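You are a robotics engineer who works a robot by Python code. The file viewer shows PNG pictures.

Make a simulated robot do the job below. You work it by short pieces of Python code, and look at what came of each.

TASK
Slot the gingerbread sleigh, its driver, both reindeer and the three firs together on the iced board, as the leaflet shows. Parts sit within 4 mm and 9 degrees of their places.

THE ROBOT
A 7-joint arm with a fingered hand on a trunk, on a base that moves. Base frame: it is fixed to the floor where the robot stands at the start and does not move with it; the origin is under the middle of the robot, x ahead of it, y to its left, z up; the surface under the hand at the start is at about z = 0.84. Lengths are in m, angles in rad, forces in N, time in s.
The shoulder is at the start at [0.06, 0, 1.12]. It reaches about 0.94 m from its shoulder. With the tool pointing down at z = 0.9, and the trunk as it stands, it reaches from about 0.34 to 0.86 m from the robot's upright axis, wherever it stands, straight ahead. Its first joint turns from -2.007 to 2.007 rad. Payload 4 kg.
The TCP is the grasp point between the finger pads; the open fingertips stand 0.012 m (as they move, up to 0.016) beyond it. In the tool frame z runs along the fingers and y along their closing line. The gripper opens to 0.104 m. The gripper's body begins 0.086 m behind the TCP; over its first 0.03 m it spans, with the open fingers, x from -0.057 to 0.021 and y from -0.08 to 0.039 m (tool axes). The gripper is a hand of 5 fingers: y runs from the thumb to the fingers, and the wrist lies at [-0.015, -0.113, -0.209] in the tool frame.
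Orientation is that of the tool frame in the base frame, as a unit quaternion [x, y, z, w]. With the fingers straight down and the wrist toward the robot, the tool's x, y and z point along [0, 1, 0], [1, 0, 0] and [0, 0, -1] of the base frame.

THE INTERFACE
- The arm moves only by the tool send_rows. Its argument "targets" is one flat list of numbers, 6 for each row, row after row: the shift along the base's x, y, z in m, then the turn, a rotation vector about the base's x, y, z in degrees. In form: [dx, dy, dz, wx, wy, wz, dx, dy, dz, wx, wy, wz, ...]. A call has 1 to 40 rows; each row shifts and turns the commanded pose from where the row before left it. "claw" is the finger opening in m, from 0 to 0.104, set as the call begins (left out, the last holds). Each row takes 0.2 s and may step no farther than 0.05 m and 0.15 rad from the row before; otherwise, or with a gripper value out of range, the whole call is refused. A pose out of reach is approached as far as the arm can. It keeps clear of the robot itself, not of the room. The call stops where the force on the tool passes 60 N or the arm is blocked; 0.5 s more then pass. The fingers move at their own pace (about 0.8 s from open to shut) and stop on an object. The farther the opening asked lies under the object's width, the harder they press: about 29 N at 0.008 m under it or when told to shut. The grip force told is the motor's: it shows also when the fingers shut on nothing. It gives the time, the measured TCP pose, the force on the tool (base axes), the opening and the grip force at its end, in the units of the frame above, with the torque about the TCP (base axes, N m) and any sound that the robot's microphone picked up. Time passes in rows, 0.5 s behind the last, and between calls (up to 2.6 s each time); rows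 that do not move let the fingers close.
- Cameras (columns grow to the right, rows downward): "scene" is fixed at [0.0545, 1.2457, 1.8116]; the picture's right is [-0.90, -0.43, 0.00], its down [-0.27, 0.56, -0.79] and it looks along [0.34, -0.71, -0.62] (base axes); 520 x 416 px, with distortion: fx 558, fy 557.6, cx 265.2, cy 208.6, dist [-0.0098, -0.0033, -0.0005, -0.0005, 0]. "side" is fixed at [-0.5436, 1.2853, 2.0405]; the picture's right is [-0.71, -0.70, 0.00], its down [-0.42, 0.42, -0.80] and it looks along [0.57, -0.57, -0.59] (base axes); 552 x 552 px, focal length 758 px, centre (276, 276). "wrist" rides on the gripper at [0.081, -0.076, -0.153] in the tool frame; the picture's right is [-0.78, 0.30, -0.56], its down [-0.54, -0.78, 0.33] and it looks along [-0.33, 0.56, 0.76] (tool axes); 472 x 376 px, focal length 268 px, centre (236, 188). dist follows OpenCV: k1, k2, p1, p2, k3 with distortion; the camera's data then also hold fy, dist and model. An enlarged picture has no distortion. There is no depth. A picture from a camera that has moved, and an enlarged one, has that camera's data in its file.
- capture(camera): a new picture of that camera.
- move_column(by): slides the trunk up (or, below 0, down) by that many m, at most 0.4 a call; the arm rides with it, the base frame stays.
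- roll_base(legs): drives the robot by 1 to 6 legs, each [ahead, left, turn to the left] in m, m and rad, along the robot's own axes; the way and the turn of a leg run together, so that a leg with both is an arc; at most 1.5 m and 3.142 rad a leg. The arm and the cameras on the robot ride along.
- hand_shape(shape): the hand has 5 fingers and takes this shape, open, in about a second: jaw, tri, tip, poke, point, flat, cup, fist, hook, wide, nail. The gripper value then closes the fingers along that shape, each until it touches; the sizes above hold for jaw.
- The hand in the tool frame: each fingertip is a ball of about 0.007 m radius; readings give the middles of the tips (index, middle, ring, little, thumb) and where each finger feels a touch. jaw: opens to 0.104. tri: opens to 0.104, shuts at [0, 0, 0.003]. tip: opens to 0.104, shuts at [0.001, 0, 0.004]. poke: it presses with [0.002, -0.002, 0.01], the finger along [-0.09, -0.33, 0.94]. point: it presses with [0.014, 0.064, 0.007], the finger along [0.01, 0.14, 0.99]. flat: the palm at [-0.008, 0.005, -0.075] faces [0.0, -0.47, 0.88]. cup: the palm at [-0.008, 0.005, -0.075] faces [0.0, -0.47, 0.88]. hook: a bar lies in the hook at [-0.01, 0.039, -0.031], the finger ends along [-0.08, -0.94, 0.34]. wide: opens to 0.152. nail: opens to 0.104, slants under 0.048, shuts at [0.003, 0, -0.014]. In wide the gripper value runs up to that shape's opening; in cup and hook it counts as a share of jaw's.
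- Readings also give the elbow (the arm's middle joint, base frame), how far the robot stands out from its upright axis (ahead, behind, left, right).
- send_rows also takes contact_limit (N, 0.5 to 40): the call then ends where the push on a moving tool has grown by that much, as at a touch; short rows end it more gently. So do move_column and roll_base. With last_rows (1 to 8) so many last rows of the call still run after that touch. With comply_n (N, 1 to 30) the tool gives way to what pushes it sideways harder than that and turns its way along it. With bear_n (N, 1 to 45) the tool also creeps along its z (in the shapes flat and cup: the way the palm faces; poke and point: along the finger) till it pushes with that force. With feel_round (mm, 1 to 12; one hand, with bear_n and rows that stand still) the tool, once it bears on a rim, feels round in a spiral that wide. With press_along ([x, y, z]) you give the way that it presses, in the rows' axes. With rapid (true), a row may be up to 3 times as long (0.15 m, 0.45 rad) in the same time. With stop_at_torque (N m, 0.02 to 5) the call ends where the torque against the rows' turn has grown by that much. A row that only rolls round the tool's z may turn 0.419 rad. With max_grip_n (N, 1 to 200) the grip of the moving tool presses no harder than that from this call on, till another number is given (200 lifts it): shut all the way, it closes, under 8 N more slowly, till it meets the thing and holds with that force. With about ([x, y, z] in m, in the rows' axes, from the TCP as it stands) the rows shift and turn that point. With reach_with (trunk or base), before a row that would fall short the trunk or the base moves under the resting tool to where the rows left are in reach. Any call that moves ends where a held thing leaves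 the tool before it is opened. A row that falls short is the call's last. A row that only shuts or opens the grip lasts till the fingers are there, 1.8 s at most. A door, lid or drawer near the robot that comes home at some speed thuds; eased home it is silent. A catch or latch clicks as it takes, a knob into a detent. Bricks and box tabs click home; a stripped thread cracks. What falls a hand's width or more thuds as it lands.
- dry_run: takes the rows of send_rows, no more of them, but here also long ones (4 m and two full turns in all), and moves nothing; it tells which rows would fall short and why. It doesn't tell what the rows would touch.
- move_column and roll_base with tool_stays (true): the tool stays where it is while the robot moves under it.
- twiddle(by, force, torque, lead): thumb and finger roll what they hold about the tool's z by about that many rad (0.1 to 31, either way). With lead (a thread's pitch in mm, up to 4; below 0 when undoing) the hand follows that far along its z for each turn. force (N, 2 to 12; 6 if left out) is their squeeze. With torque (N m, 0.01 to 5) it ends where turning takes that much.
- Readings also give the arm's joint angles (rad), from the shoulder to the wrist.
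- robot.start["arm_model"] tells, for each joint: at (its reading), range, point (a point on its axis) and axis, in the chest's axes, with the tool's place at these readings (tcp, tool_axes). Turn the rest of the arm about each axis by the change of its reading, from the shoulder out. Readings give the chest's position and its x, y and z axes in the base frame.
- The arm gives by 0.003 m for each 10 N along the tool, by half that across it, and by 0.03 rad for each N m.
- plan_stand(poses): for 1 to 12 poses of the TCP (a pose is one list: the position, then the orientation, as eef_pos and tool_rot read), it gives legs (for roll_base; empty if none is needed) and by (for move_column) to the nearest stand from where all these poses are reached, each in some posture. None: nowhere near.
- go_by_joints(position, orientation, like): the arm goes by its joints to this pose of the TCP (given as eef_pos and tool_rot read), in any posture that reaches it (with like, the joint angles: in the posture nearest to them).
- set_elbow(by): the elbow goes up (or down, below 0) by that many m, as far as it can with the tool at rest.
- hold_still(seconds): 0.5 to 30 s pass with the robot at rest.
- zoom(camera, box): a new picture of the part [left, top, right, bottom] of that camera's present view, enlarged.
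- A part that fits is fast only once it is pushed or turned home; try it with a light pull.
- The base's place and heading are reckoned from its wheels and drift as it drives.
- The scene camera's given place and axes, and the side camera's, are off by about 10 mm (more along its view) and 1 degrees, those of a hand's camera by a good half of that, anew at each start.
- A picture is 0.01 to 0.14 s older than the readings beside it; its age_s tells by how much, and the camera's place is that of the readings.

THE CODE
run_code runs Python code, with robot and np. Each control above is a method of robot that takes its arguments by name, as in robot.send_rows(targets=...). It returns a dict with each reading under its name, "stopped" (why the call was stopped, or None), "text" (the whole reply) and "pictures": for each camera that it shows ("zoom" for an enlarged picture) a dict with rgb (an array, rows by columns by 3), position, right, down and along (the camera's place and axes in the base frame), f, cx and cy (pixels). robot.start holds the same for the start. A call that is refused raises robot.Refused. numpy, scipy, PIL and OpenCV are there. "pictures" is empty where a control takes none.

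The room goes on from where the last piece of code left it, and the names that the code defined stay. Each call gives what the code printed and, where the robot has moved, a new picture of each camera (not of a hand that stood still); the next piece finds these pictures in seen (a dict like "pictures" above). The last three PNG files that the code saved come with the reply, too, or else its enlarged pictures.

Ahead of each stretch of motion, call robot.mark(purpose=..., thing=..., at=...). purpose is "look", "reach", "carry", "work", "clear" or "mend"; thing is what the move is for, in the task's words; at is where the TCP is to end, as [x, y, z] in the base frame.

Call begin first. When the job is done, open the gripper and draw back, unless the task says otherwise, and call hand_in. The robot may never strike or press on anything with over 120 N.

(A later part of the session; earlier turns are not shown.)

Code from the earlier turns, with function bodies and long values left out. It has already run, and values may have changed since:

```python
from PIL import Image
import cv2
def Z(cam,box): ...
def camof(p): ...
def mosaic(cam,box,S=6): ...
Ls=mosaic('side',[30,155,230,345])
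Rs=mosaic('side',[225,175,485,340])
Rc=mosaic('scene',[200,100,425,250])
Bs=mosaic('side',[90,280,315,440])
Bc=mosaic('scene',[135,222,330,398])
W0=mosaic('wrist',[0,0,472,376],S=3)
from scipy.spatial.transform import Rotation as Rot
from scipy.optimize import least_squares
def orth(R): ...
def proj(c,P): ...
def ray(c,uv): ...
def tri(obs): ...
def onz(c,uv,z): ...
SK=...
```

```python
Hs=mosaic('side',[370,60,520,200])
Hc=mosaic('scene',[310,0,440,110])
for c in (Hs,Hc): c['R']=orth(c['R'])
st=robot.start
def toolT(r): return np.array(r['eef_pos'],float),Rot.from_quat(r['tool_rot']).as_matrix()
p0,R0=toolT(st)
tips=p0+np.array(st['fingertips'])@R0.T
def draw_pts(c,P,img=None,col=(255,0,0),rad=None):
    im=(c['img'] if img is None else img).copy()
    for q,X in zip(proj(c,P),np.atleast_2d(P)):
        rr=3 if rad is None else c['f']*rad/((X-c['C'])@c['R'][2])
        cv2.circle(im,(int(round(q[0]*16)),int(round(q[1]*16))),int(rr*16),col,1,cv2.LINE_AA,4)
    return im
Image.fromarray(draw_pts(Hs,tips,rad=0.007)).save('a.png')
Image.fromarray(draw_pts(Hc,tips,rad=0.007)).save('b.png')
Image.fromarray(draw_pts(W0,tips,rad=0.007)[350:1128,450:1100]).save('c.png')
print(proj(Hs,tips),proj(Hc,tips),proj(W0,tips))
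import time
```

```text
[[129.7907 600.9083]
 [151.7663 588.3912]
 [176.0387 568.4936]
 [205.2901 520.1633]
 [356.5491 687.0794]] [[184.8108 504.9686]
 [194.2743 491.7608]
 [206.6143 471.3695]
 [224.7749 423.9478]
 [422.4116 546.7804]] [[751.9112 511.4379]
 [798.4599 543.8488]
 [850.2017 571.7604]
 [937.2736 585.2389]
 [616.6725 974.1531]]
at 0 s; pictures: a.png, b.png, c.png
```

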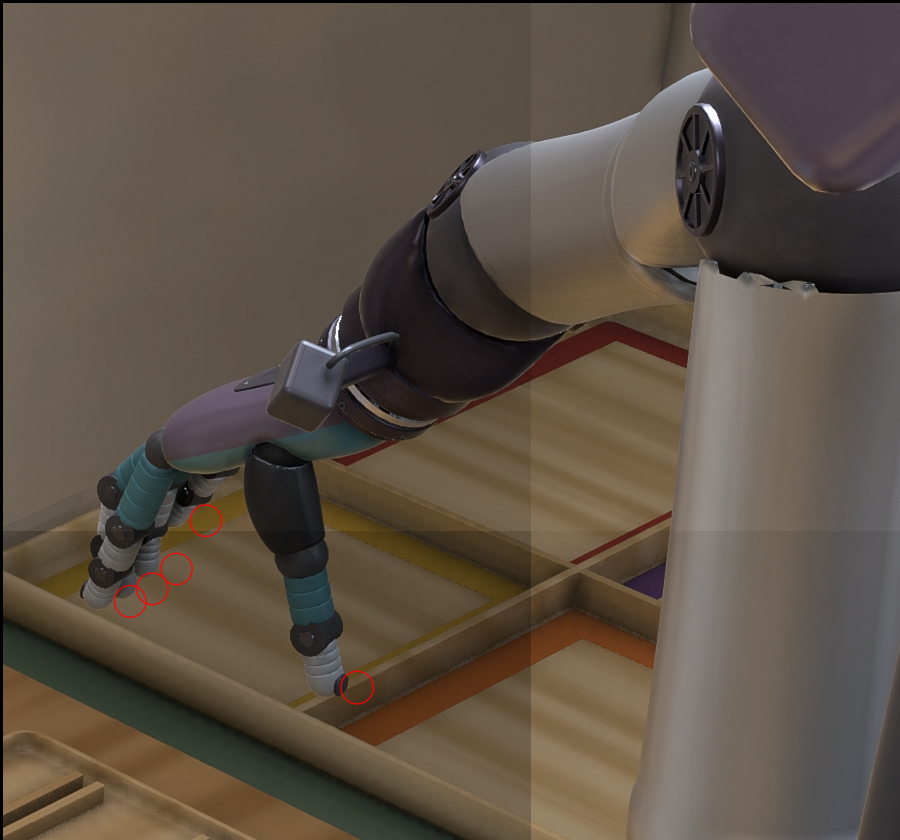

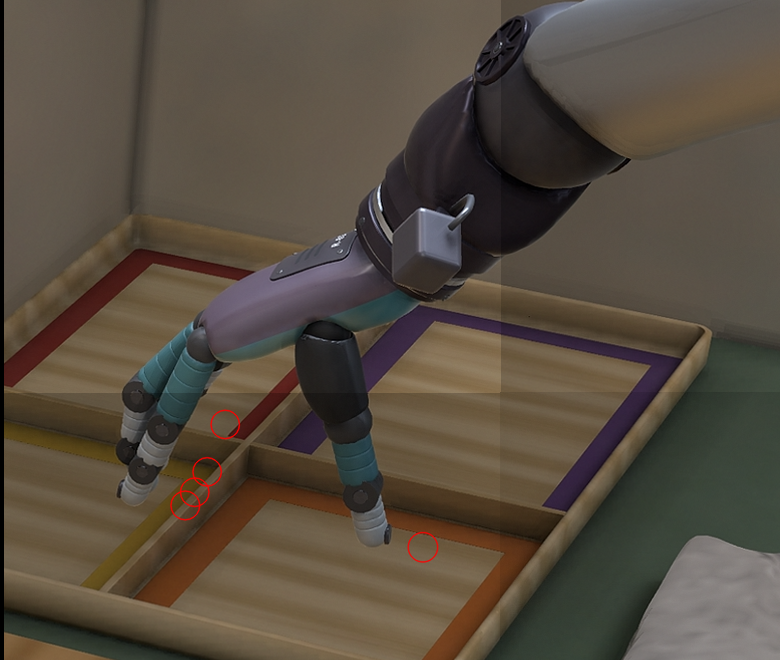

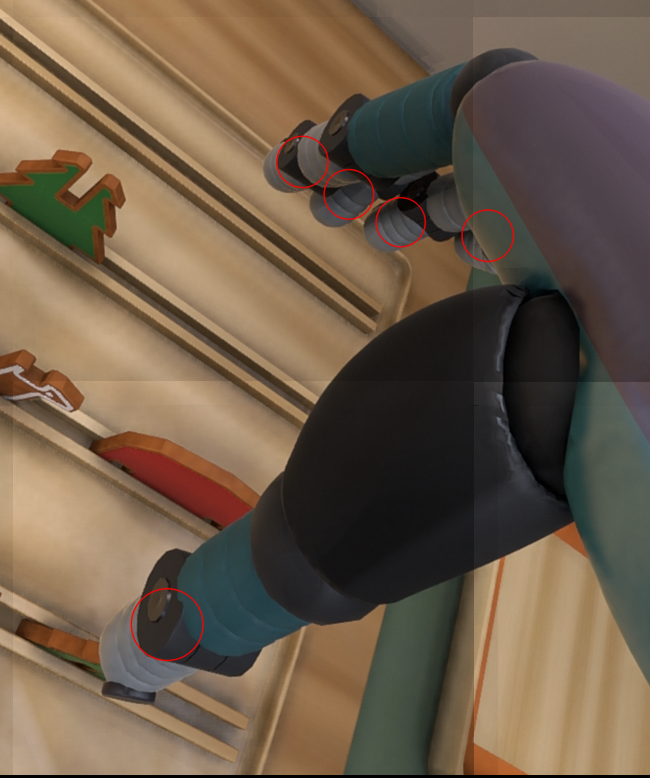

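```python
# nominal cameras
NOM={'side':(Rs['C'].copy(),Rs['R'].copy()),'scene':(Rc['C'].copy(),Rc['R'].copy())}
Cw_t=R0.T@(W0['C']-p0); Rw_t=W0['R']@R0
print(Cw_t,Rw_t)
for c in (Ls,Rs,Bs,Hs): c['cam']='side'
for c in (Rc,Bc,Hc): c['cam']='scene'
W0['cam']='wrist'; W0['C0']=W0['C'].copy(); W0['R0']=W0['R'].copy()
CAL=np.zeros(18)
def cal(c,x=None):
    x=CAL if x is None else x
    d=dict(c)
    if c['cam']=='wrist':
        v=x[12:18];C0,Rr=c['C0'],c['R0']
        d['C']=C0+v[:3]@Rr; d['R']=Rot.from_rotvec(v[3:]).as_matrix()@Rr
    else:
        v=x[0:6] if c['cam']=='side' else x[6:12]
        C0,Rr=NOM[c['cam']]
        d['C']=C0+v[:3]@Rr; d['R']=Rot.from_rotvec(v[3:]).as_matrix()@Rr
    return d
PRI=np.array([.008,.008,.015,.012,.012,.012]*2+[.004,.004,.006,.007,.007,.007])
free=[[(Rs,(425,180)),(Rc,(342,232)),(W0,(357,144))],
[(Rs,(700,288)),(Rc,(579,285)),(W0,(402,462))],
[(Rs,(454,377)),(Rc,(433,404)),(W0,(67,194))],
[(Rs,(975,96)),(Rc,(668,80)),(W0,(825,680))],
[(Rs,(806,374)),(Rc,(716,338)),(W0,(249,575))],
[(Rs,(857,382)),(Rc,(742,344)),(W0,(309,637))],
[(Rs,(1009,451)),(Rc,(904,378)),(W0,(183,829))],
[(Rs,(688,879)),(Rc,(843,817))],[(Rs,(147,513)),(Rc,(175,589))]]
known=[(tips[0],Hs,(98,592)),(tips[4],Hs,(326,679)),(tips[0],Hc,(136,490)),(tips[4],Hc,(371,531)),(tips[0],W0,(737,517)),(tips[4],W0,(585,1008)),(tips[1],W0,(788,552)),(tips[2],W0,(840,578))]
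SKN=list(SK)
def rot2(a): return np.array([[np.cos(a),-np.sin(a)],[np.sin(a),np.cos(a)]])
def sockrect(cx,cy,L,Wd,yaw,z,alongx):
    a,b=(L/2,Wd/2) if alongx else (Wd/2,L/2)
    q=np.array([[a,b],[a,-b],[-a,-b],[-a,b]])@rot2(yaw).T+[cx,cy]
    return np.c_[q,np.full(4,z)]
def res(x):
    cx=x[:18];r=[cx/PRI]
    yaw,z,Wd=x[18:21];s=x[21:48].reshape(9,3);F=x[48:].reshape(-1,3)
    cs,cc=cal(Bs,cx),cal(Bc,cx)
    for k,v in zip(SKN,s):
        P=sockrect(v[0],v[1],v[2],Wd,yaw,z,k[0]=='L')
        r+=[(proj(cs,P)-SK[k][0]).ravel()/1.0,(proj(cc,P)-SK[k][1]).ravel()/1.0]
    for P,o in zip(F,free):
        for c,uv in o: r.append((proj(cal(c,cx),P)[0]-uv)/2)
    for P,c,uv in known: r.append((proj(cal(c,cx),P)[0]-uv)/3)
    return np.concatenate(r)
x0=np.r_[np.zeros(18),0.05,0.86,0.017,np.array([[*onz(Bs,np.mean(SK[k][0],0),0.86)[:2],0.06] for k in SKN]).ravel(),np.array([tri(o) for o in free]).ravel()]
s=least_squares(res,x0,x_scale=0.01,loss='soft_l1')
x=s.x;print(x[:18].reshape(3,6),x[18:21],x[21:48].reshape(9,3),x[48:].reshape(-1,3),sep='\n');print(np.round(s.fun[18:],1))
CAL=x[:18].copy();SOCK0=x[18:48].copy()
print(np.sqrt(np.diag(np.linalg.inv(s.jac.T@s.jac)))[:24])
```

```text
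[ 0.0819 -0.0783 -0.1529] [[-0.7768  0.2951 -0.5564]
 [-0.5334 -0.778   0.332 ]
 [-0.3349  0.5547  0.7617]]
[[-0.0017 -0.0025  0.0009  0.0046 -0.0087  0.0097]
 [ 0.0008  0.0033  0.006   0.0025 -0.0144 -0.0003]
 [ 0.0045 -0.0026  0.0081  0.0034  0.0014  0.0084]]
[0.0648 0.8608 0.0167]
[[0.539  0.6116 0.0619]
 [0.5463 0.4919 0.0534]
 [0.5536 0.3725 0.0451]
 [0.4513 0.5765 0.1311]
 [0.3918 0.5727 0.1308]
 [0.3902 0.4408 0.0583]
 [0.3932 0.3928 0.0582]
 [0.4647 0.3653 0.0583]
 [0.4676 0.3175 0.0581]]
[[ 0.6672 -0.0354  0.95  ]
 [ 0.5758 -0.1258  0.8938]
 [ 0.5863  0.031   0.912 ]
 [ 0.6377 -0.42    0.8513]
 [ 0.4935 -0.1042  0.8961]
 [ 0.4892 -0.1363  0.8772]
 [ 0.4042 -0.1386  0.8797]
 [ 0.3313  0.161   0.8505]
 [ 0.6691  0.1416  0.8506]]
[ 0.   1.3  1.4 -0.2 -0.   0.1 -0.3  1.5 -0.4 -2.1  0.4 -0.2 -1.4  1.   0.  -0.9  0.7  0.2 -0.3 -0.6  0.3 -1.9  0.3 -0.4 -0.2  0.7  1.7  0.5 -0.3  2.1 -1.2
 -0.1 -0.9  0.2 -0.3  0.4  0.1 -0.2 -0.4  0.1 -0.1 -1.1  1.7 -0.5 -0.3  0.7  0.7 -0.4 -0.4 -0.4  0.5 -0.1 -0.3  0.4 -1.1  0.2  0.6 -0.9  0.4 -0.3 -0.   0.4
  0.   0.   0.  -0.1 -0.2  0.3  0.2  0.6 -0.4  0.3  0.7 -0.4  0.7 -1.  -0.6  0.  -0.6 -0.1  0.5  1.3  0.1 -0.1  0.1 -1.3 -0.4 -0.  -0.   3.7 -1.1 -1.5 -0.2
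 -1.5  1.1  2.5  0.7  1.5 -0.8 -0.2 -0.3 -0.8  0.3 -0.3  0.3  2.3 -0.7 -1.4 -0.3 -1.6  0.8  2.8  0.7  0.2 -0.2 -0.2 -0.4 -1.8  0.6 -0.7 -0.2  2.5 -0.4 -0.4
  0.  -0.1  0.3  3.5  0.6  0.8 -0.2  0.  -0.2 -1.8  0.8 -1.4  0.   2.1 -1.  -0.4  0.1 -0.1  0.1  2.1  1.2  0.9 -0.7 -0.3  0.1 -0.4 -0.3  0.  -0.4 -0.7 -0.4
  0.9  0.   0.3  0.4  0.2  0.3 -0.5  0.1 -0.2  0.1  0.4  0.1 -0.3  0.2 -0.7 -0.7  0.4 -0.2  0.4 -0.9  0.7  0.2 -1.4  0.   0.4 -1.3  0.9  0.1 -1.6  0.1  0.5
 -0.1  0.4  0.  -0.5 -0.   0.1 -0.  -0.1  0.9  0.2  0.1  0.8 -0.  -0.7  0.8 -0.2  0.4 -0.1  0.  -0.7 -0.5 -0.5  0.1  0.6]
[0.0061 0.0048 0.0105 0.0024 0.003  0.0043 0.0053 0.0054 0.0087 0.0031 0.0032 0.0044 0.0011 0.0012 0.0013 0.0051 0.0053 0.0046 0.0044 0.0027 0.0002 0.0039
 0.0043 0.0005]
at 0 s; pictures: none, as the robot has not moved
```

```python
def rectify(c,O,U,V,ur,vr,res=0.0002):
    us=np.arange(ur[0],ur[1],res*np.sign(ur[1]-ur[0]));vs=np.arange(vr[0],vr[1],res*np.sign(vr[1]-vr[0]))
    uu,vv=np.meshgrid(us,vs)
    P=np.asarray(O)+uu.reshape(-1,1)*U+vv.reshape(-1,1)*V
    q=proj(c,P).astype(np.float32).reshape(len(vs),len(us),2)
    return cv2.remap(c['img'],q[...,0],q[...,1],cv2.INTER_CUBIC)
def grid(im,ur,vr,res,step=0.01,lab=True):
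    im=im.copy();ov=im.copy()
    for k in range(int(np.ceil(min(ur)/step)),int(np.floor(max(ur)/step))+1):
        x=int(round(abs(k*step-ur[0])/res));cv2.line(ov,(x,0),(x,im.shape[0]),(255,255,255),1)
        if lab: cv2.putText(im,str(int(round(k*step*1000))),(x+1,10),0,0.35,(255,255,0),1);cv2.putText(ov,str(int(round(k*step*1000))),(x+1,10),0,0.35,(255,255,0),1)
    for k in range(int(np.ceil(min(vr)/step)),int(np.floor(max(vr)/step))+1):
        y=int(round(abs(k*step-vr[0])/res));cv2.line(ov,(0,y),(im.shape[1],y),(255,255,255),1)
        if lab: cv2.putText(im,str(int(round(k*step*1000))),(1,y-1),0,0.35,(255,255,0),1);cv2.putText(ov,str(int(round(k*step*1000))),(1,y-1),0,0.35,(255,255,0),1)
    return cv2.addWeighted(im,0.72,ov,0.28,0)
ry=-0.056
A=np.array([np.cos(ry),np.sin(ry),0]);B=np.array([np.sin(ry),-np.cos(ry),0]);EZ=np.array([0,0,1.])
RO=np.array([0.6691,0.1416,0.8405])
for P in x[48:].reshape(-1,3): print((P-RO)@A,(P-RO)@B,P[2]-RO[2])
rows=[0.0075-0.0848*i for i in range(5)]
def rowimg(i,ur,vr,res=0.0002,c=None):
    return grid(rectify(cal(c or Rs),RO+A*rows[i],B,EZ,ur,vr,res),ur,vr,res)
Image.fromarray(np.vstack([rowimg(0,(0,0.26),(0.12,-0.005)),rowimg(1,(0,0.26),(0.1,-0.005))])).save('a.png')
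Image.fromarray(np.vstack([rowimg(1,(0.2,0.46),(0.09,-0.005)),rowimg(2,(0,0.26),(0.09,-0.005)),rowimg(2,(0.26,0.52),(0.09,-0.005))])).save('b.png')
Image.fromarray(np.vstack([rowimg(3,(0,0.27),(0.08,-0.005)),rowimg(3,(0.26,0.53),(0.08,-0.005)),rowimg(4,(0,0.27),(0.06,-0.005)),rowimg(4,(0.28,0.55),(0.06,-0.005))][0:4]) if False else np.vstack([a[:,:1349] for a in [rowimg(3,(0,0.27),(0.08,-0.005)),rowimg(3,(0.26,0.53),(0.08,-0.005)),rowimg(4,(0,0.3),(0.06,-0.005)),rowimg(4,(0.28,0.55),(0.06,-0.005))]])).save('c.png')
```

```text
0.007990310043100511 0.17685436562485982 0.10951669420715471
-0.07818104366617754 0.2722036750134985 0.05333971030332285
-0.07652234947383366 0.11505285799371198 0.07154235849190016
7.091116679145792e-05 0.5624311286921445 0.010835182374317576
-0.16153455405618694 0.2552461829588242 0.055568938434280346
-0.16410430809320772 0.2875473106886646 0.03667617117945299
-0.2488048908140145 0.29458360784285803 0.039221989407793756
-0.33831674118006555 -0.0005135431011803478 0.010004900405761075
-4.809841412061336e-05 -2.5254509982483702e-05 0.010079696459356358
at 0 s; pictures: a.png, b.png, c.png
```

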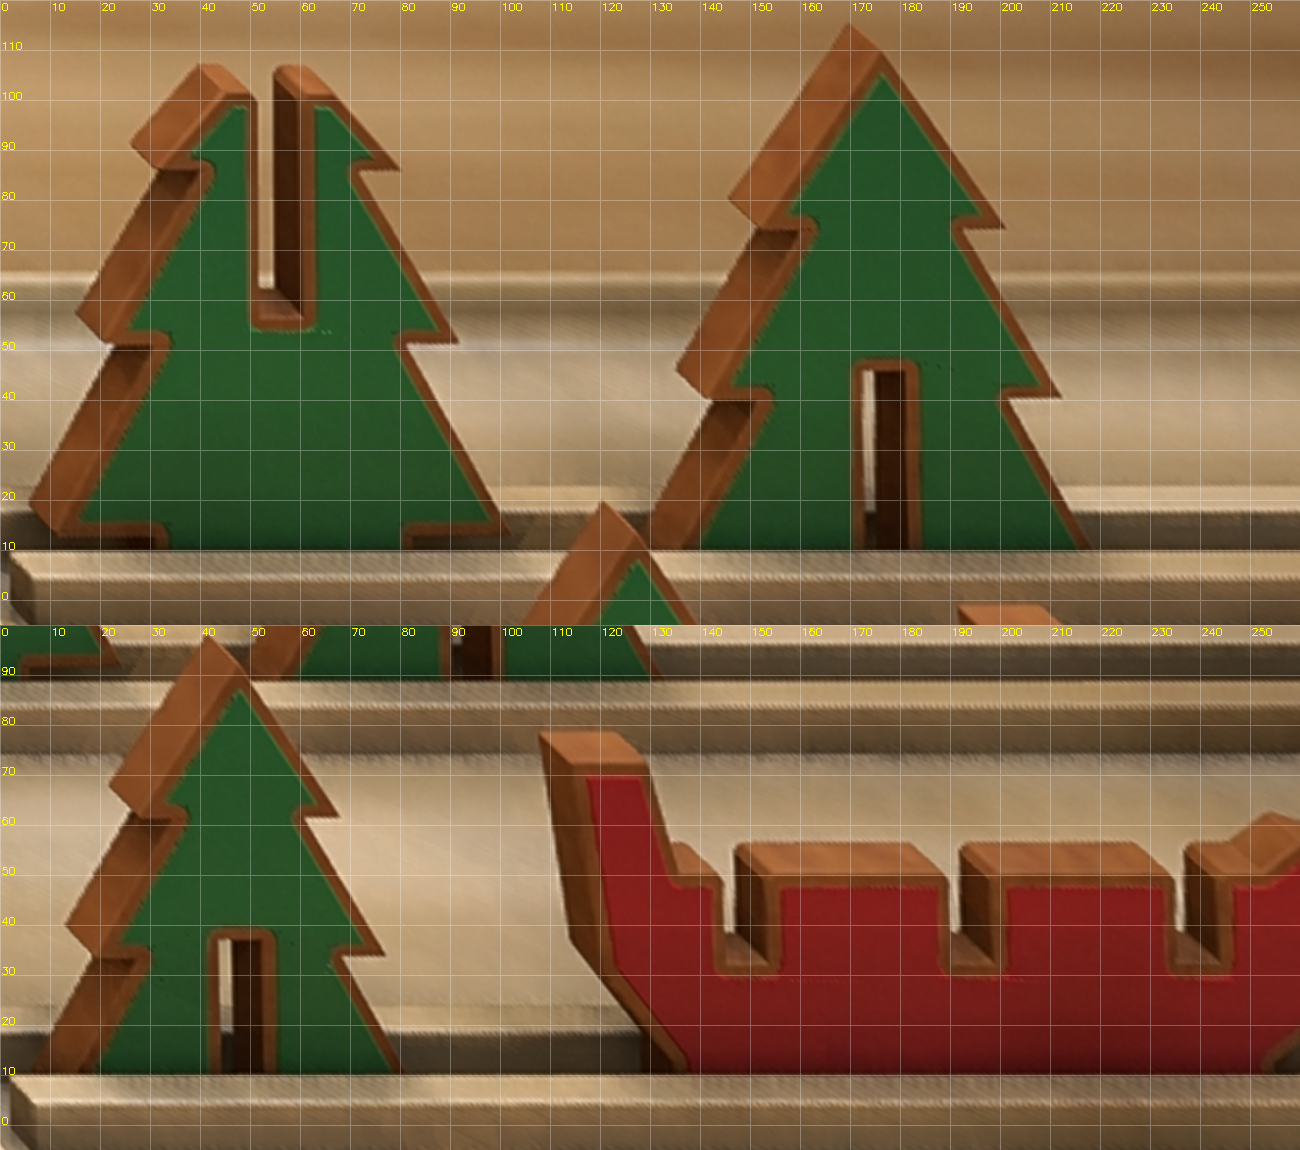

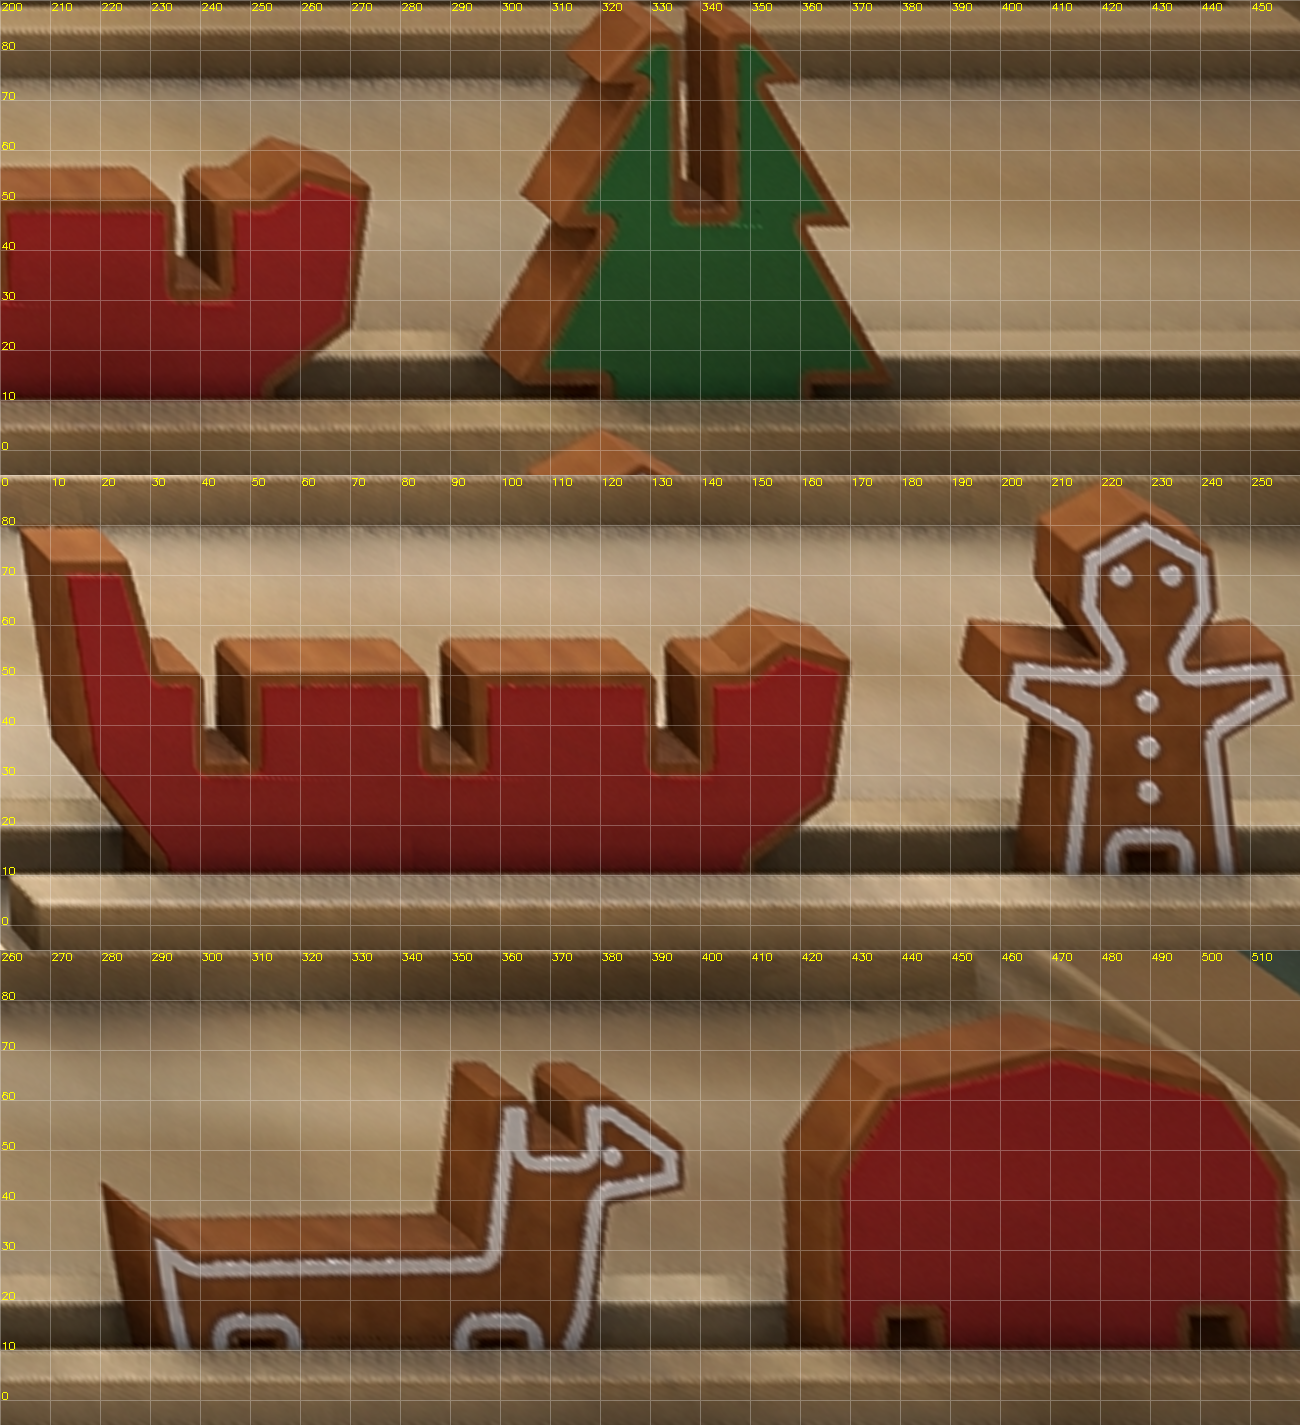

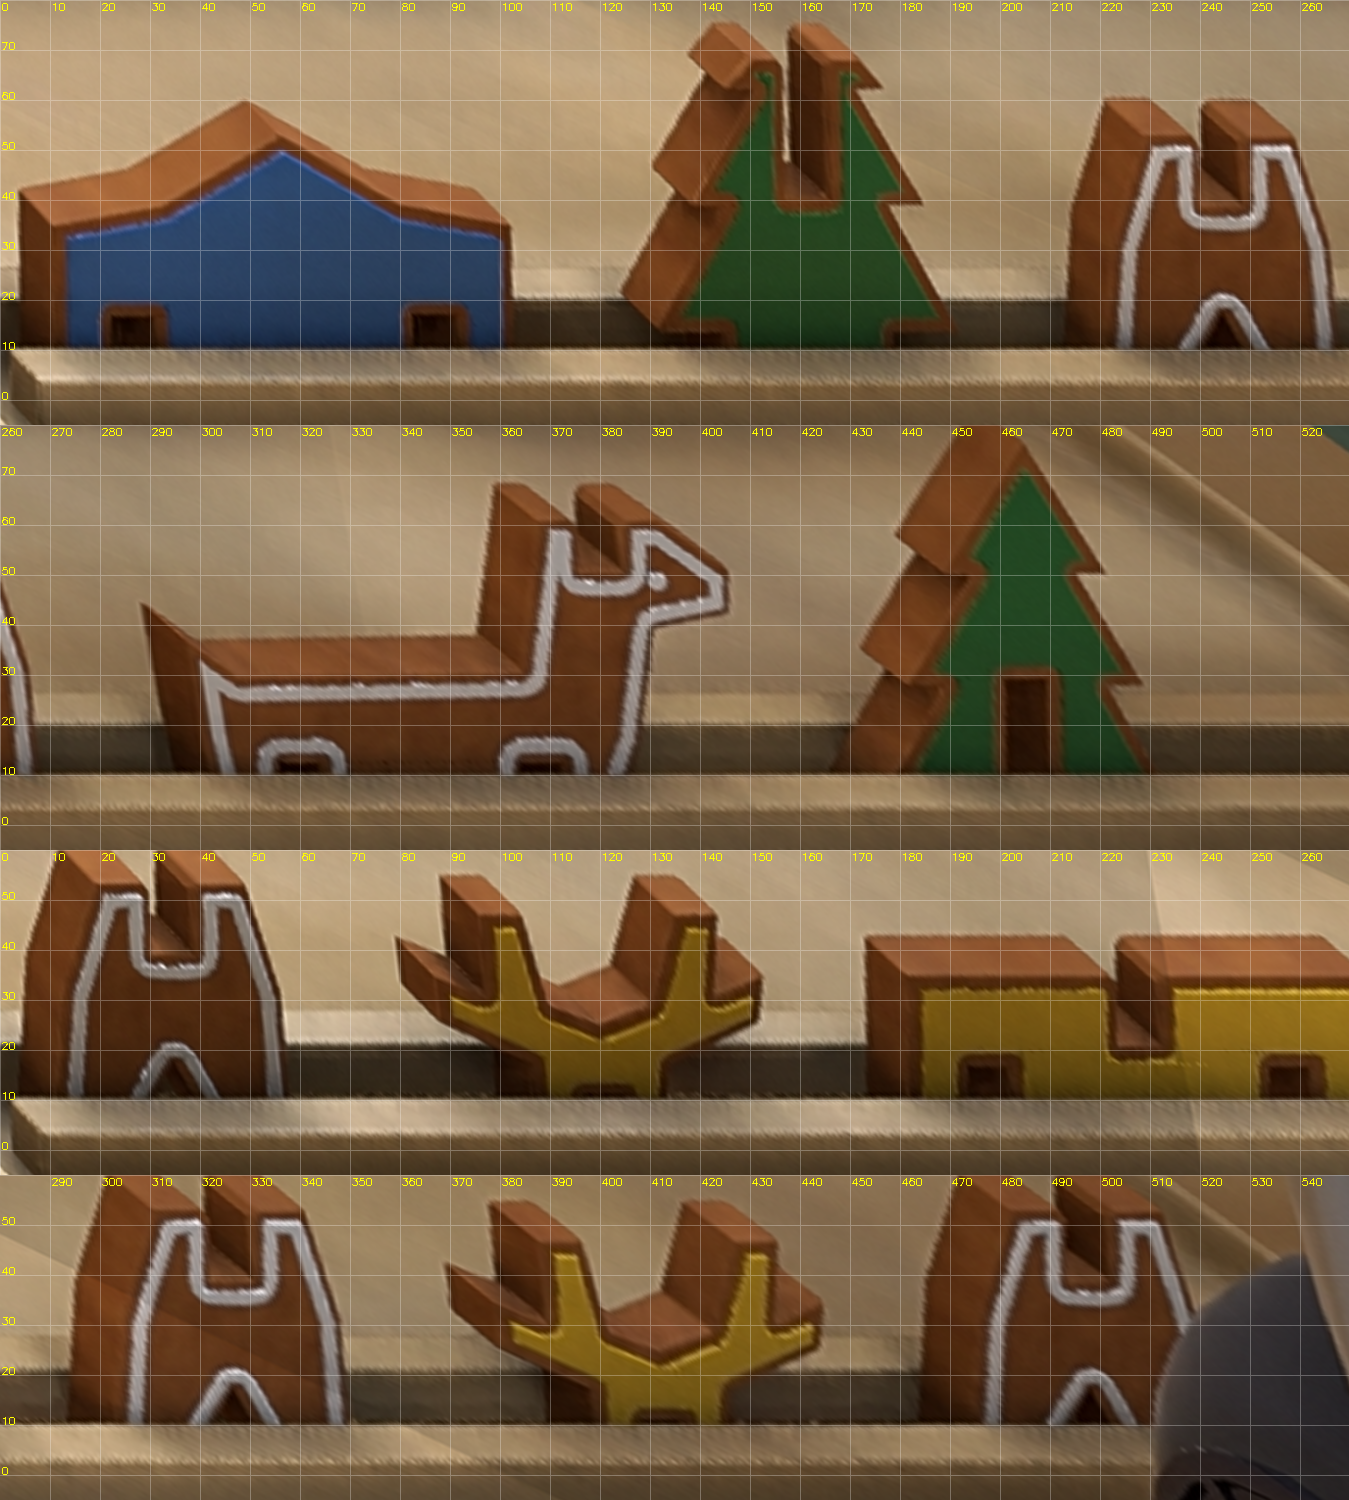

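```python
AM=st['arm_model'];q0=np.array(AM['at']);AX=np.array(AM['axis']);AX/=np.linalg.norm(AX,axis=1)[:,None];PT=np.array(AM['point']);RNG=np.array(AM['range'])
def fk(q):
    R=np.eye(3);t=np.zeros(3);pts=[]
    for i in range(7):
        pts.append(R@PT[i]+t)
        Ri=Rot.from_rotvec(AX[i]*(q[i]-q0[i])).as_matrix()
        t=R@(PT[i]-Ri@PT[i])+t;R=R@Ri
    return R@np.array(AM['tcp'])+t,R@orth(np.array(AM['tool_axes']).T),np.array(pts)
RD=np.array([[0,1,0],[1,0,0],[0,0,-1.]])
def Ryaw(deg): return Rot.from_euler('z',deg,degrees=True).as_matrix()@RD
def ik(p,R,chest,qi=None):
    qi=q0 if qi is None else qi
    mid=RNG.mean(1);half=(RNG[:,1]-RNG[:,0])/2
    def f(q):
        a,b,_=fk(q);return np.r_[(a+chest-p)*100,Rot.from_matrix(b@R.T).as_rotvec()*30,0.05*(q-qi),0.3*((q-mid)/half)**5]
    s=least_squares(f,qi,bounds=(RNG[:,0],RNG[:,1]));return s.x,np.linalg.norm(s.fun[:6])
def rp(i,u,v): return RO+A*(rows[i]+0.004)+B*u+EZ*v
poses={'fb1':(rp(0,.056,.045),-3.2),'ft1':(rp(0,.176,.1),-3.2),'fb2':(rp(1,.34,.04),-3.2),'red':(rp(2,.47,.055),-3.2),'ft3':(rp(3,.464,.065),-3.2),'blue':(rp(3,.056,.035),-3.2),'leg':(rp(4,.034,.03),-3.2),'ant':(rp(4,.12,.02),-3.2),'leg3':(rp(4,.498,.03),-3.2),
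'F1':([.539,.612,.9],3.7),'F1t':([.539,.612,1.02],93.7),'S2':([.392,.573,.89],3.7),'cross':([.42,.62,.92],93.7),'L2':([.393,.393,.88],93.7),'L4':([.468,.317,.88],93.7),'body':([.466,.34,.91],3.7)}
for ch in [(0,0,1.12),(-0.05,0.15,1.12),(-0.04,0.2,1.12),(-0.05,0.15,1.0)]:
    print(ch)
    for k,(p,y) in poses.items():
        q,e=ik(np.array(p),Ryaw(y),np.array(ch));print('  ',k,np.round(q,2),round(e,2),np.round(fk(q)[2][3]+ch,2))
def P7(p,y): return [float(a) for a in list(p)+list(Rot.from_matrix(Ryaw(y)).as_quat())]
print(robot.plan_stand(poses=[P7(*poses[k]) for k in ['fb1','fb2','red','ft3','leg','ant','leg3','F1','F1t','cross','L2','S2']])['text'])
# table edge
cs=cal(Bs);cc=cal(Bc)
print(onz(cs,(150,958),0.838),onz(cs,(700,895),0.838),onz(cs,(1340,505),0.838),onz(cal(Rs),(790,960),0.838),onz(cal(Rc),(1340,225),0.838))
```

```text
(0, 0, 1.12)
   fb1 [-0.46  0.93 -0.47  1.51  0.91  0.21 -0.5 ] 0.0 [0.31 0.12 1.33]
   ft1 [-0.14  0.76 -0.33  1.55  0.83  0.28 -0.7 ] 0.0 [0.3  0.03 1.37]
   fb2 [ 0.72  0.8   0.33  1.74  0.81  0.08 -1.29] 0.0 [ 0.25 -0.16  1.36]
   red [ 0.92  0.74  0.14  1.74  1.09  0.39 -1.76] 0.0 [ 0.2  -0.19  1.38]
   ft3 [ 1.02  0.61  0.09  1.96  1.27  0.46 -2.04] 0.0 [ 0.16 -0.17  1.41]
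   blue [-0.11  0.54  0.26  2.35  0.77 -0.5  -0.47] 0.0 [0.24 0.02 1.42]
   leg [-0.32  0.52  0.3   2.54  0.86 -0.67 -0.29] 0.01 [0.22 0.05 1.42]
   ant [ 0.19  0.59  0.38  2.64  0.41 -0.76 -0.28] 0.01 [ 0.25 -0.04  1.41]
   leg3 [ 1.2   0.67  0.02  2.01  1.34  0.58 -2.34] 0.0 [ 0.14 -0.2   1.39]
   F1 [-1.1   1.5  -0.78  0.24  0.24  1.08  1.03] 0.02 [0.22 0.31 1.15]
   F1t [-0.79  1.4  -0.26  0.03  0.76  1.26 -0.9 ] 1.33 [0.3  0.24 1.18]
   S2 [-0.88  1.14  0.61  1.12  1.77 -1.1  -1.34] 0.0 [0.26 0.24 1.27]
   cross [-0.9   1.13  0.05  0.86  0.56  0.73 -1.07] 0.0 [0.25 0.25 1.27]
   L2 [-0.29  0.85  0.5   1.73  0.58  0.35 -1.57] 0.0 [0.31 0.08 1.35]
   L4 [-0.11  0.88  0.46  1.64  0.53  0.53 -1.7 ] 0.0 [0.33 0.03 1.34]
   body [-0.52  0.71  0.39  1.81  1.69 -0.64 -1.22] 0.0 [0.26 0.11 1.39]
(-0.05, 0.15, 1.12)
   fb1 [-0.05  0.99 -0.3   1.29  0.85  0.32 -0.72] 0.0 [0.3  0.16 1.31]
   ft1 [ 0.19  0.95 -0.27  1.18  0.79  0.51 -0.82] 0.0 [0.29 0.1  1.33]
   fb2 [ 0.61  1.02 -0.09  1.21  0.92  0.53 -1.3 ] 0.0 [ 0.25 -0.02  1.3 ]
   red [ 0.86  1.06 -0.12  1.09  0.91  0.75 -1.45] 0.0 [ 0.21 -0.08  1.29]
   ft3 [ 0.97  0.9  -0.1   1.37  0.99  0.73 -1.68] 0.0 [ 0.16 -0.08  1.34]
   blue [ 0.63  0.63  0.48  2.23  0.38 -0.33 -0.67] 0.0 [0.18 0.03 1.4 ]
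   leg [ 0.6   0.56  0.47  2.49  0.23 -0.52 -0.46] 0.0 [0.16 0.04 1.42]
   ant [-0.48  1.03 -1.07  2.42  2.26  1.09 -2.15] 0.0 [0.27 0.29 1.3 ]
   leg3 [ 1.13  0.94 -0.12  1.41  1.06  0.79 -1.91] 0.0 [ 0.13 -0.11  1.33]
   F1 [-1.18  1.22 -0.82  1.05  0.44  0.6   0.63] 0.0 [0.13 0.45 1.24]
   F1t [-0.55  1.08  0.05  0.66  0.57  1.14 -1.24] 0.0 [0.27 0.31 1.29]
   S2 [-0.65  0.86  0.46  1.61  1.72 -0.8  -1.21] 0.0 [0.22 0.31 1.35]
   cross [-0.56  0.93  0.23  1.28  0.59  0.65 -1.4 ] 0.0 [0.25 0.3  1.33]
   L2 [ 0.15  0.83  0.59  1.83  0.45  0.49 -1.78] 0.0 [0.26 0.11 1.36]
   L4 [ 0.24  0.9   0.49  1.61  0.41  0.72 -1.86] 0.0 [0.28 0.09 1.34]
   body [-0.42  0.58  0.04  1.98  1.43 -0.25 -1.13] 0.0 [0.18 0.23 1.41]
(-0.04, 0.2, 1.12)
   fb1 [ 0.09  0.98 -0.23  1.29  0.86  0.33 -0.85] 0.0 [0.31 0.18 1.31]
   ft1 [ 0.3   0.97 -0.24  1.13  0.8   0.55 -0.9 ] 0.0 [0.29 0.12 1.32]
   fb2 [ 0.68  1.08 -0.11  1.08  0.89  0.62 -1.3 ] 0.0 [0.26 0.01 1.28]
   red [ 0.92  1.16 -0.15  0.88  0.88  0.87 -1.4 ] 0.0 [ 0.21 -0.06  1.26]
   ft3 [ 1.01  1.   -0.14  1.18  0.95  0.84 -1.63] 0.0 [ 0.17 -0.05  1.31]
   blue [-0.47  0.88 -0.96  2.22  2.15  0.8  -2.01] 0.0 [0.26 0.32 1.34]
   leg [-0.68  1.03 -1.13  2.48  2.29  1.07 -2.05] 0.01 [0.25 0.39 1.3 ]
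   ant [-0.25  1.   -1.03  2.36  2.16  1.13 -2.26] 0.0 [0.3  0.27 1.31]
   leg3 [ 1.15  1.05 -0.18  1.21  1.03  0.91 -1.84] 0.0 [ 0.14 -0.08  1.3 ]
   F1 [-0.43  1.04  0.59  1.27  1.75 -0.82 -1.6 ] 0.0 [0.29 0.33 1.3 ]
   F1t [-0.45  0.95  0.12  0.91  0.56  1.06 -1.35] 0.0 [0.27 0.32 1.33]
   S2 [-0.64  0.76  0.37  1.79  1.67 -0.7  -1.11] 0.0 [0.21 0.34 1.37]
   cross [-0.43  0.85  0.3   1.45  0.59  0.6  -1.49] 0.0 [0.26 0.31 1.35]
   L2 [ 0.32  0.82  0.65  1.91  0.39  0.5  -1.82] 0.0 [0.26 0.12 1.36]
   L4 [ 0.38  0.89  0.54  1.66  0.34  0.75 -1.9 ] 0.0 [0.27 0.1  1.34]
   body [-0.3   0.54  0.05  2.08  1.07 -0.21 -0.85] 0.0 [0.19 0.25 1.42]
(-0.05, 0.15, 1.0)
   fb1 [-0.12  0.82 -0.43  1.25  0.66  0.54 -0.5 ] 0.0 [0.26 0.18 1.24]
   ft1 [ 0.15  0.8  -0.36  1.08  0.65  0.73 -0.64] 0.0 [0.26 0.11 1.24]
   fb2 [ 0.54  0.84 -0.22  1.18  0.81  0.72 -1.1 ] 0.0 [0.23 0.02 1.24]
   red [ 0.82  0.89 -0.21  1.04  0.83  0.93 -1.27] 0.0 [ 0.19 -0.05  1.22]
   ft3 [ 0.9   0.72 -0.22  1.31  0.88  0.93 -1.46] 0.0 [ 0.15 -0.03  1.26]
   blue [ 0.05  0.2  -0.15  2.2   0.86  0.15 -0.95] 0.0 [0.08 0.15 1.34]
   leg [ 0.15 -0.01  0.    2.46  0.9   0.07 -0.97] 0.0 [0.01 0.15 1.35]
   ant [ 0.31  0.09 -0.21  2.4   1.4   0.29 -1.76] 0.0 [0.04 0.14 1.35]
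   leg3 [ 1.05  0.74 -0.24  1.39  0.96  0.97 -1.7 ] 0.0 [ 0.13 -0.05  1.26]
   F1 [-1.15  1.01 -0.76  0.99  0.26  0.79  0.64] 0.0 [0.13 0.42 1.19]
   F1t [-0.56  1.09  0.03  0.29  0.54  1.44 -1.05] 0.01 [0.27 0.31 1.16]
   S2 [-1.28  0.62 -0.42  1.58 -0.45  0.62  1.23] 0.0 [0.07 0.34 1.29]
   cross [-0.59  0.75  0.17  1.21  0.53  0.86 -1.22] 0.0 [0.21 0.28 1.26]
   L2 [ 0.01  0.5   0.4   1.8   0.62  0.8  -1.73] 0.0 [0.18 0.15 1.31]
   L4 [ 0.14  0.63  0.36  1.58  0.54  0.98 -1.8 ] 0.0 [0.21 0.12 1.28]
   body [-1.18  0.44 -0.89  1.92  0.35  0.33  0.09] 0.0 [0.07 0.29 1.32]
legs: [[0.0, 0.15, 0.0]]
by: 0.1
[0.418  0.7631 0.838 ] [0.3074 0.6108 0.838 ] [0.2837 0.3072 0.838 ] [0.2791 0.1577 0.838 ] [ 0.2469 -0.4516  0.838 ]
at 0 s; pictures: scene, wrist, side
```

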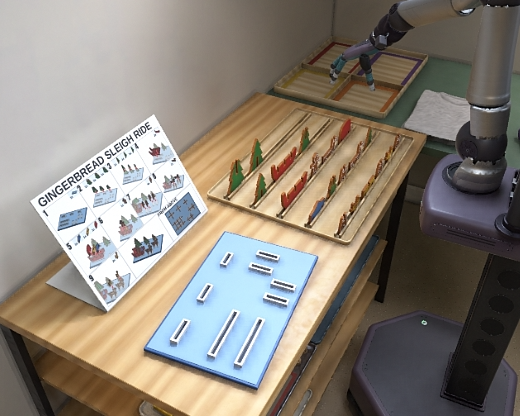

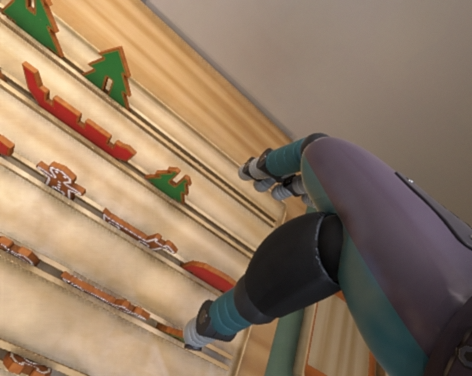

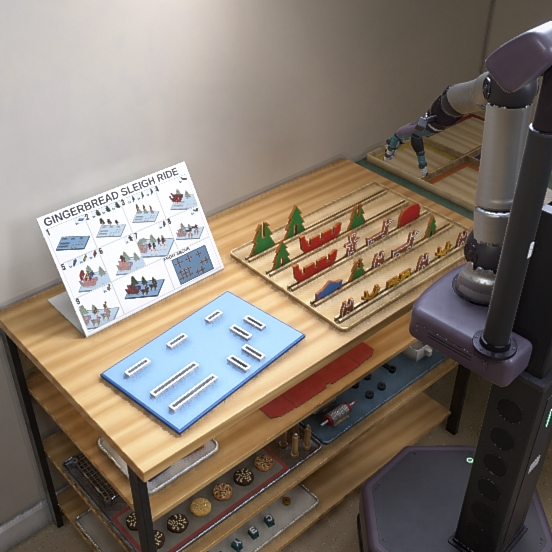

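```python
p=Z('wrist',[15,55,95,135]);Image.fromarray(p['rgb']).resize((944,752),Image.BICUBIC).save('a.png');print(p['rgb'].shape,p['f'])
yb=SOCK0[0];zb=SOCK0[1];SS=SOCK0[3:].reshape(9,3)
BA=np.array([np.cos(yb),np.sin(yb),0]);BB=np.array([np.sin(yb),-np.cos(yb),0])
ims=[]
for c in (Bs,Bc):
    ims.append(np.hstack([grid(rectify(cal(c),[*SS[0,:2],zb],BB,BA,(-0.035,0.035),(0.018,-0.018),0.0001)[:360,:700],(-0.035,0.035),(0.018,-0.018),0.0001,0.005),
     grid(rectify(cal(c),[*SS[5,:2],zb],BA,-BB,(-0.035,0.035),(0.018,-0.018),0.0001)[:360,:700],(-0.035,0.035),(0.018,-0.018),0.0001,0.005)]))
Image.fromarray(np.vstack(ims)).save('b.png')
```

```text
(376, 472, 3) 1261.9
at 0 s; pictures: a.png, b.png
```

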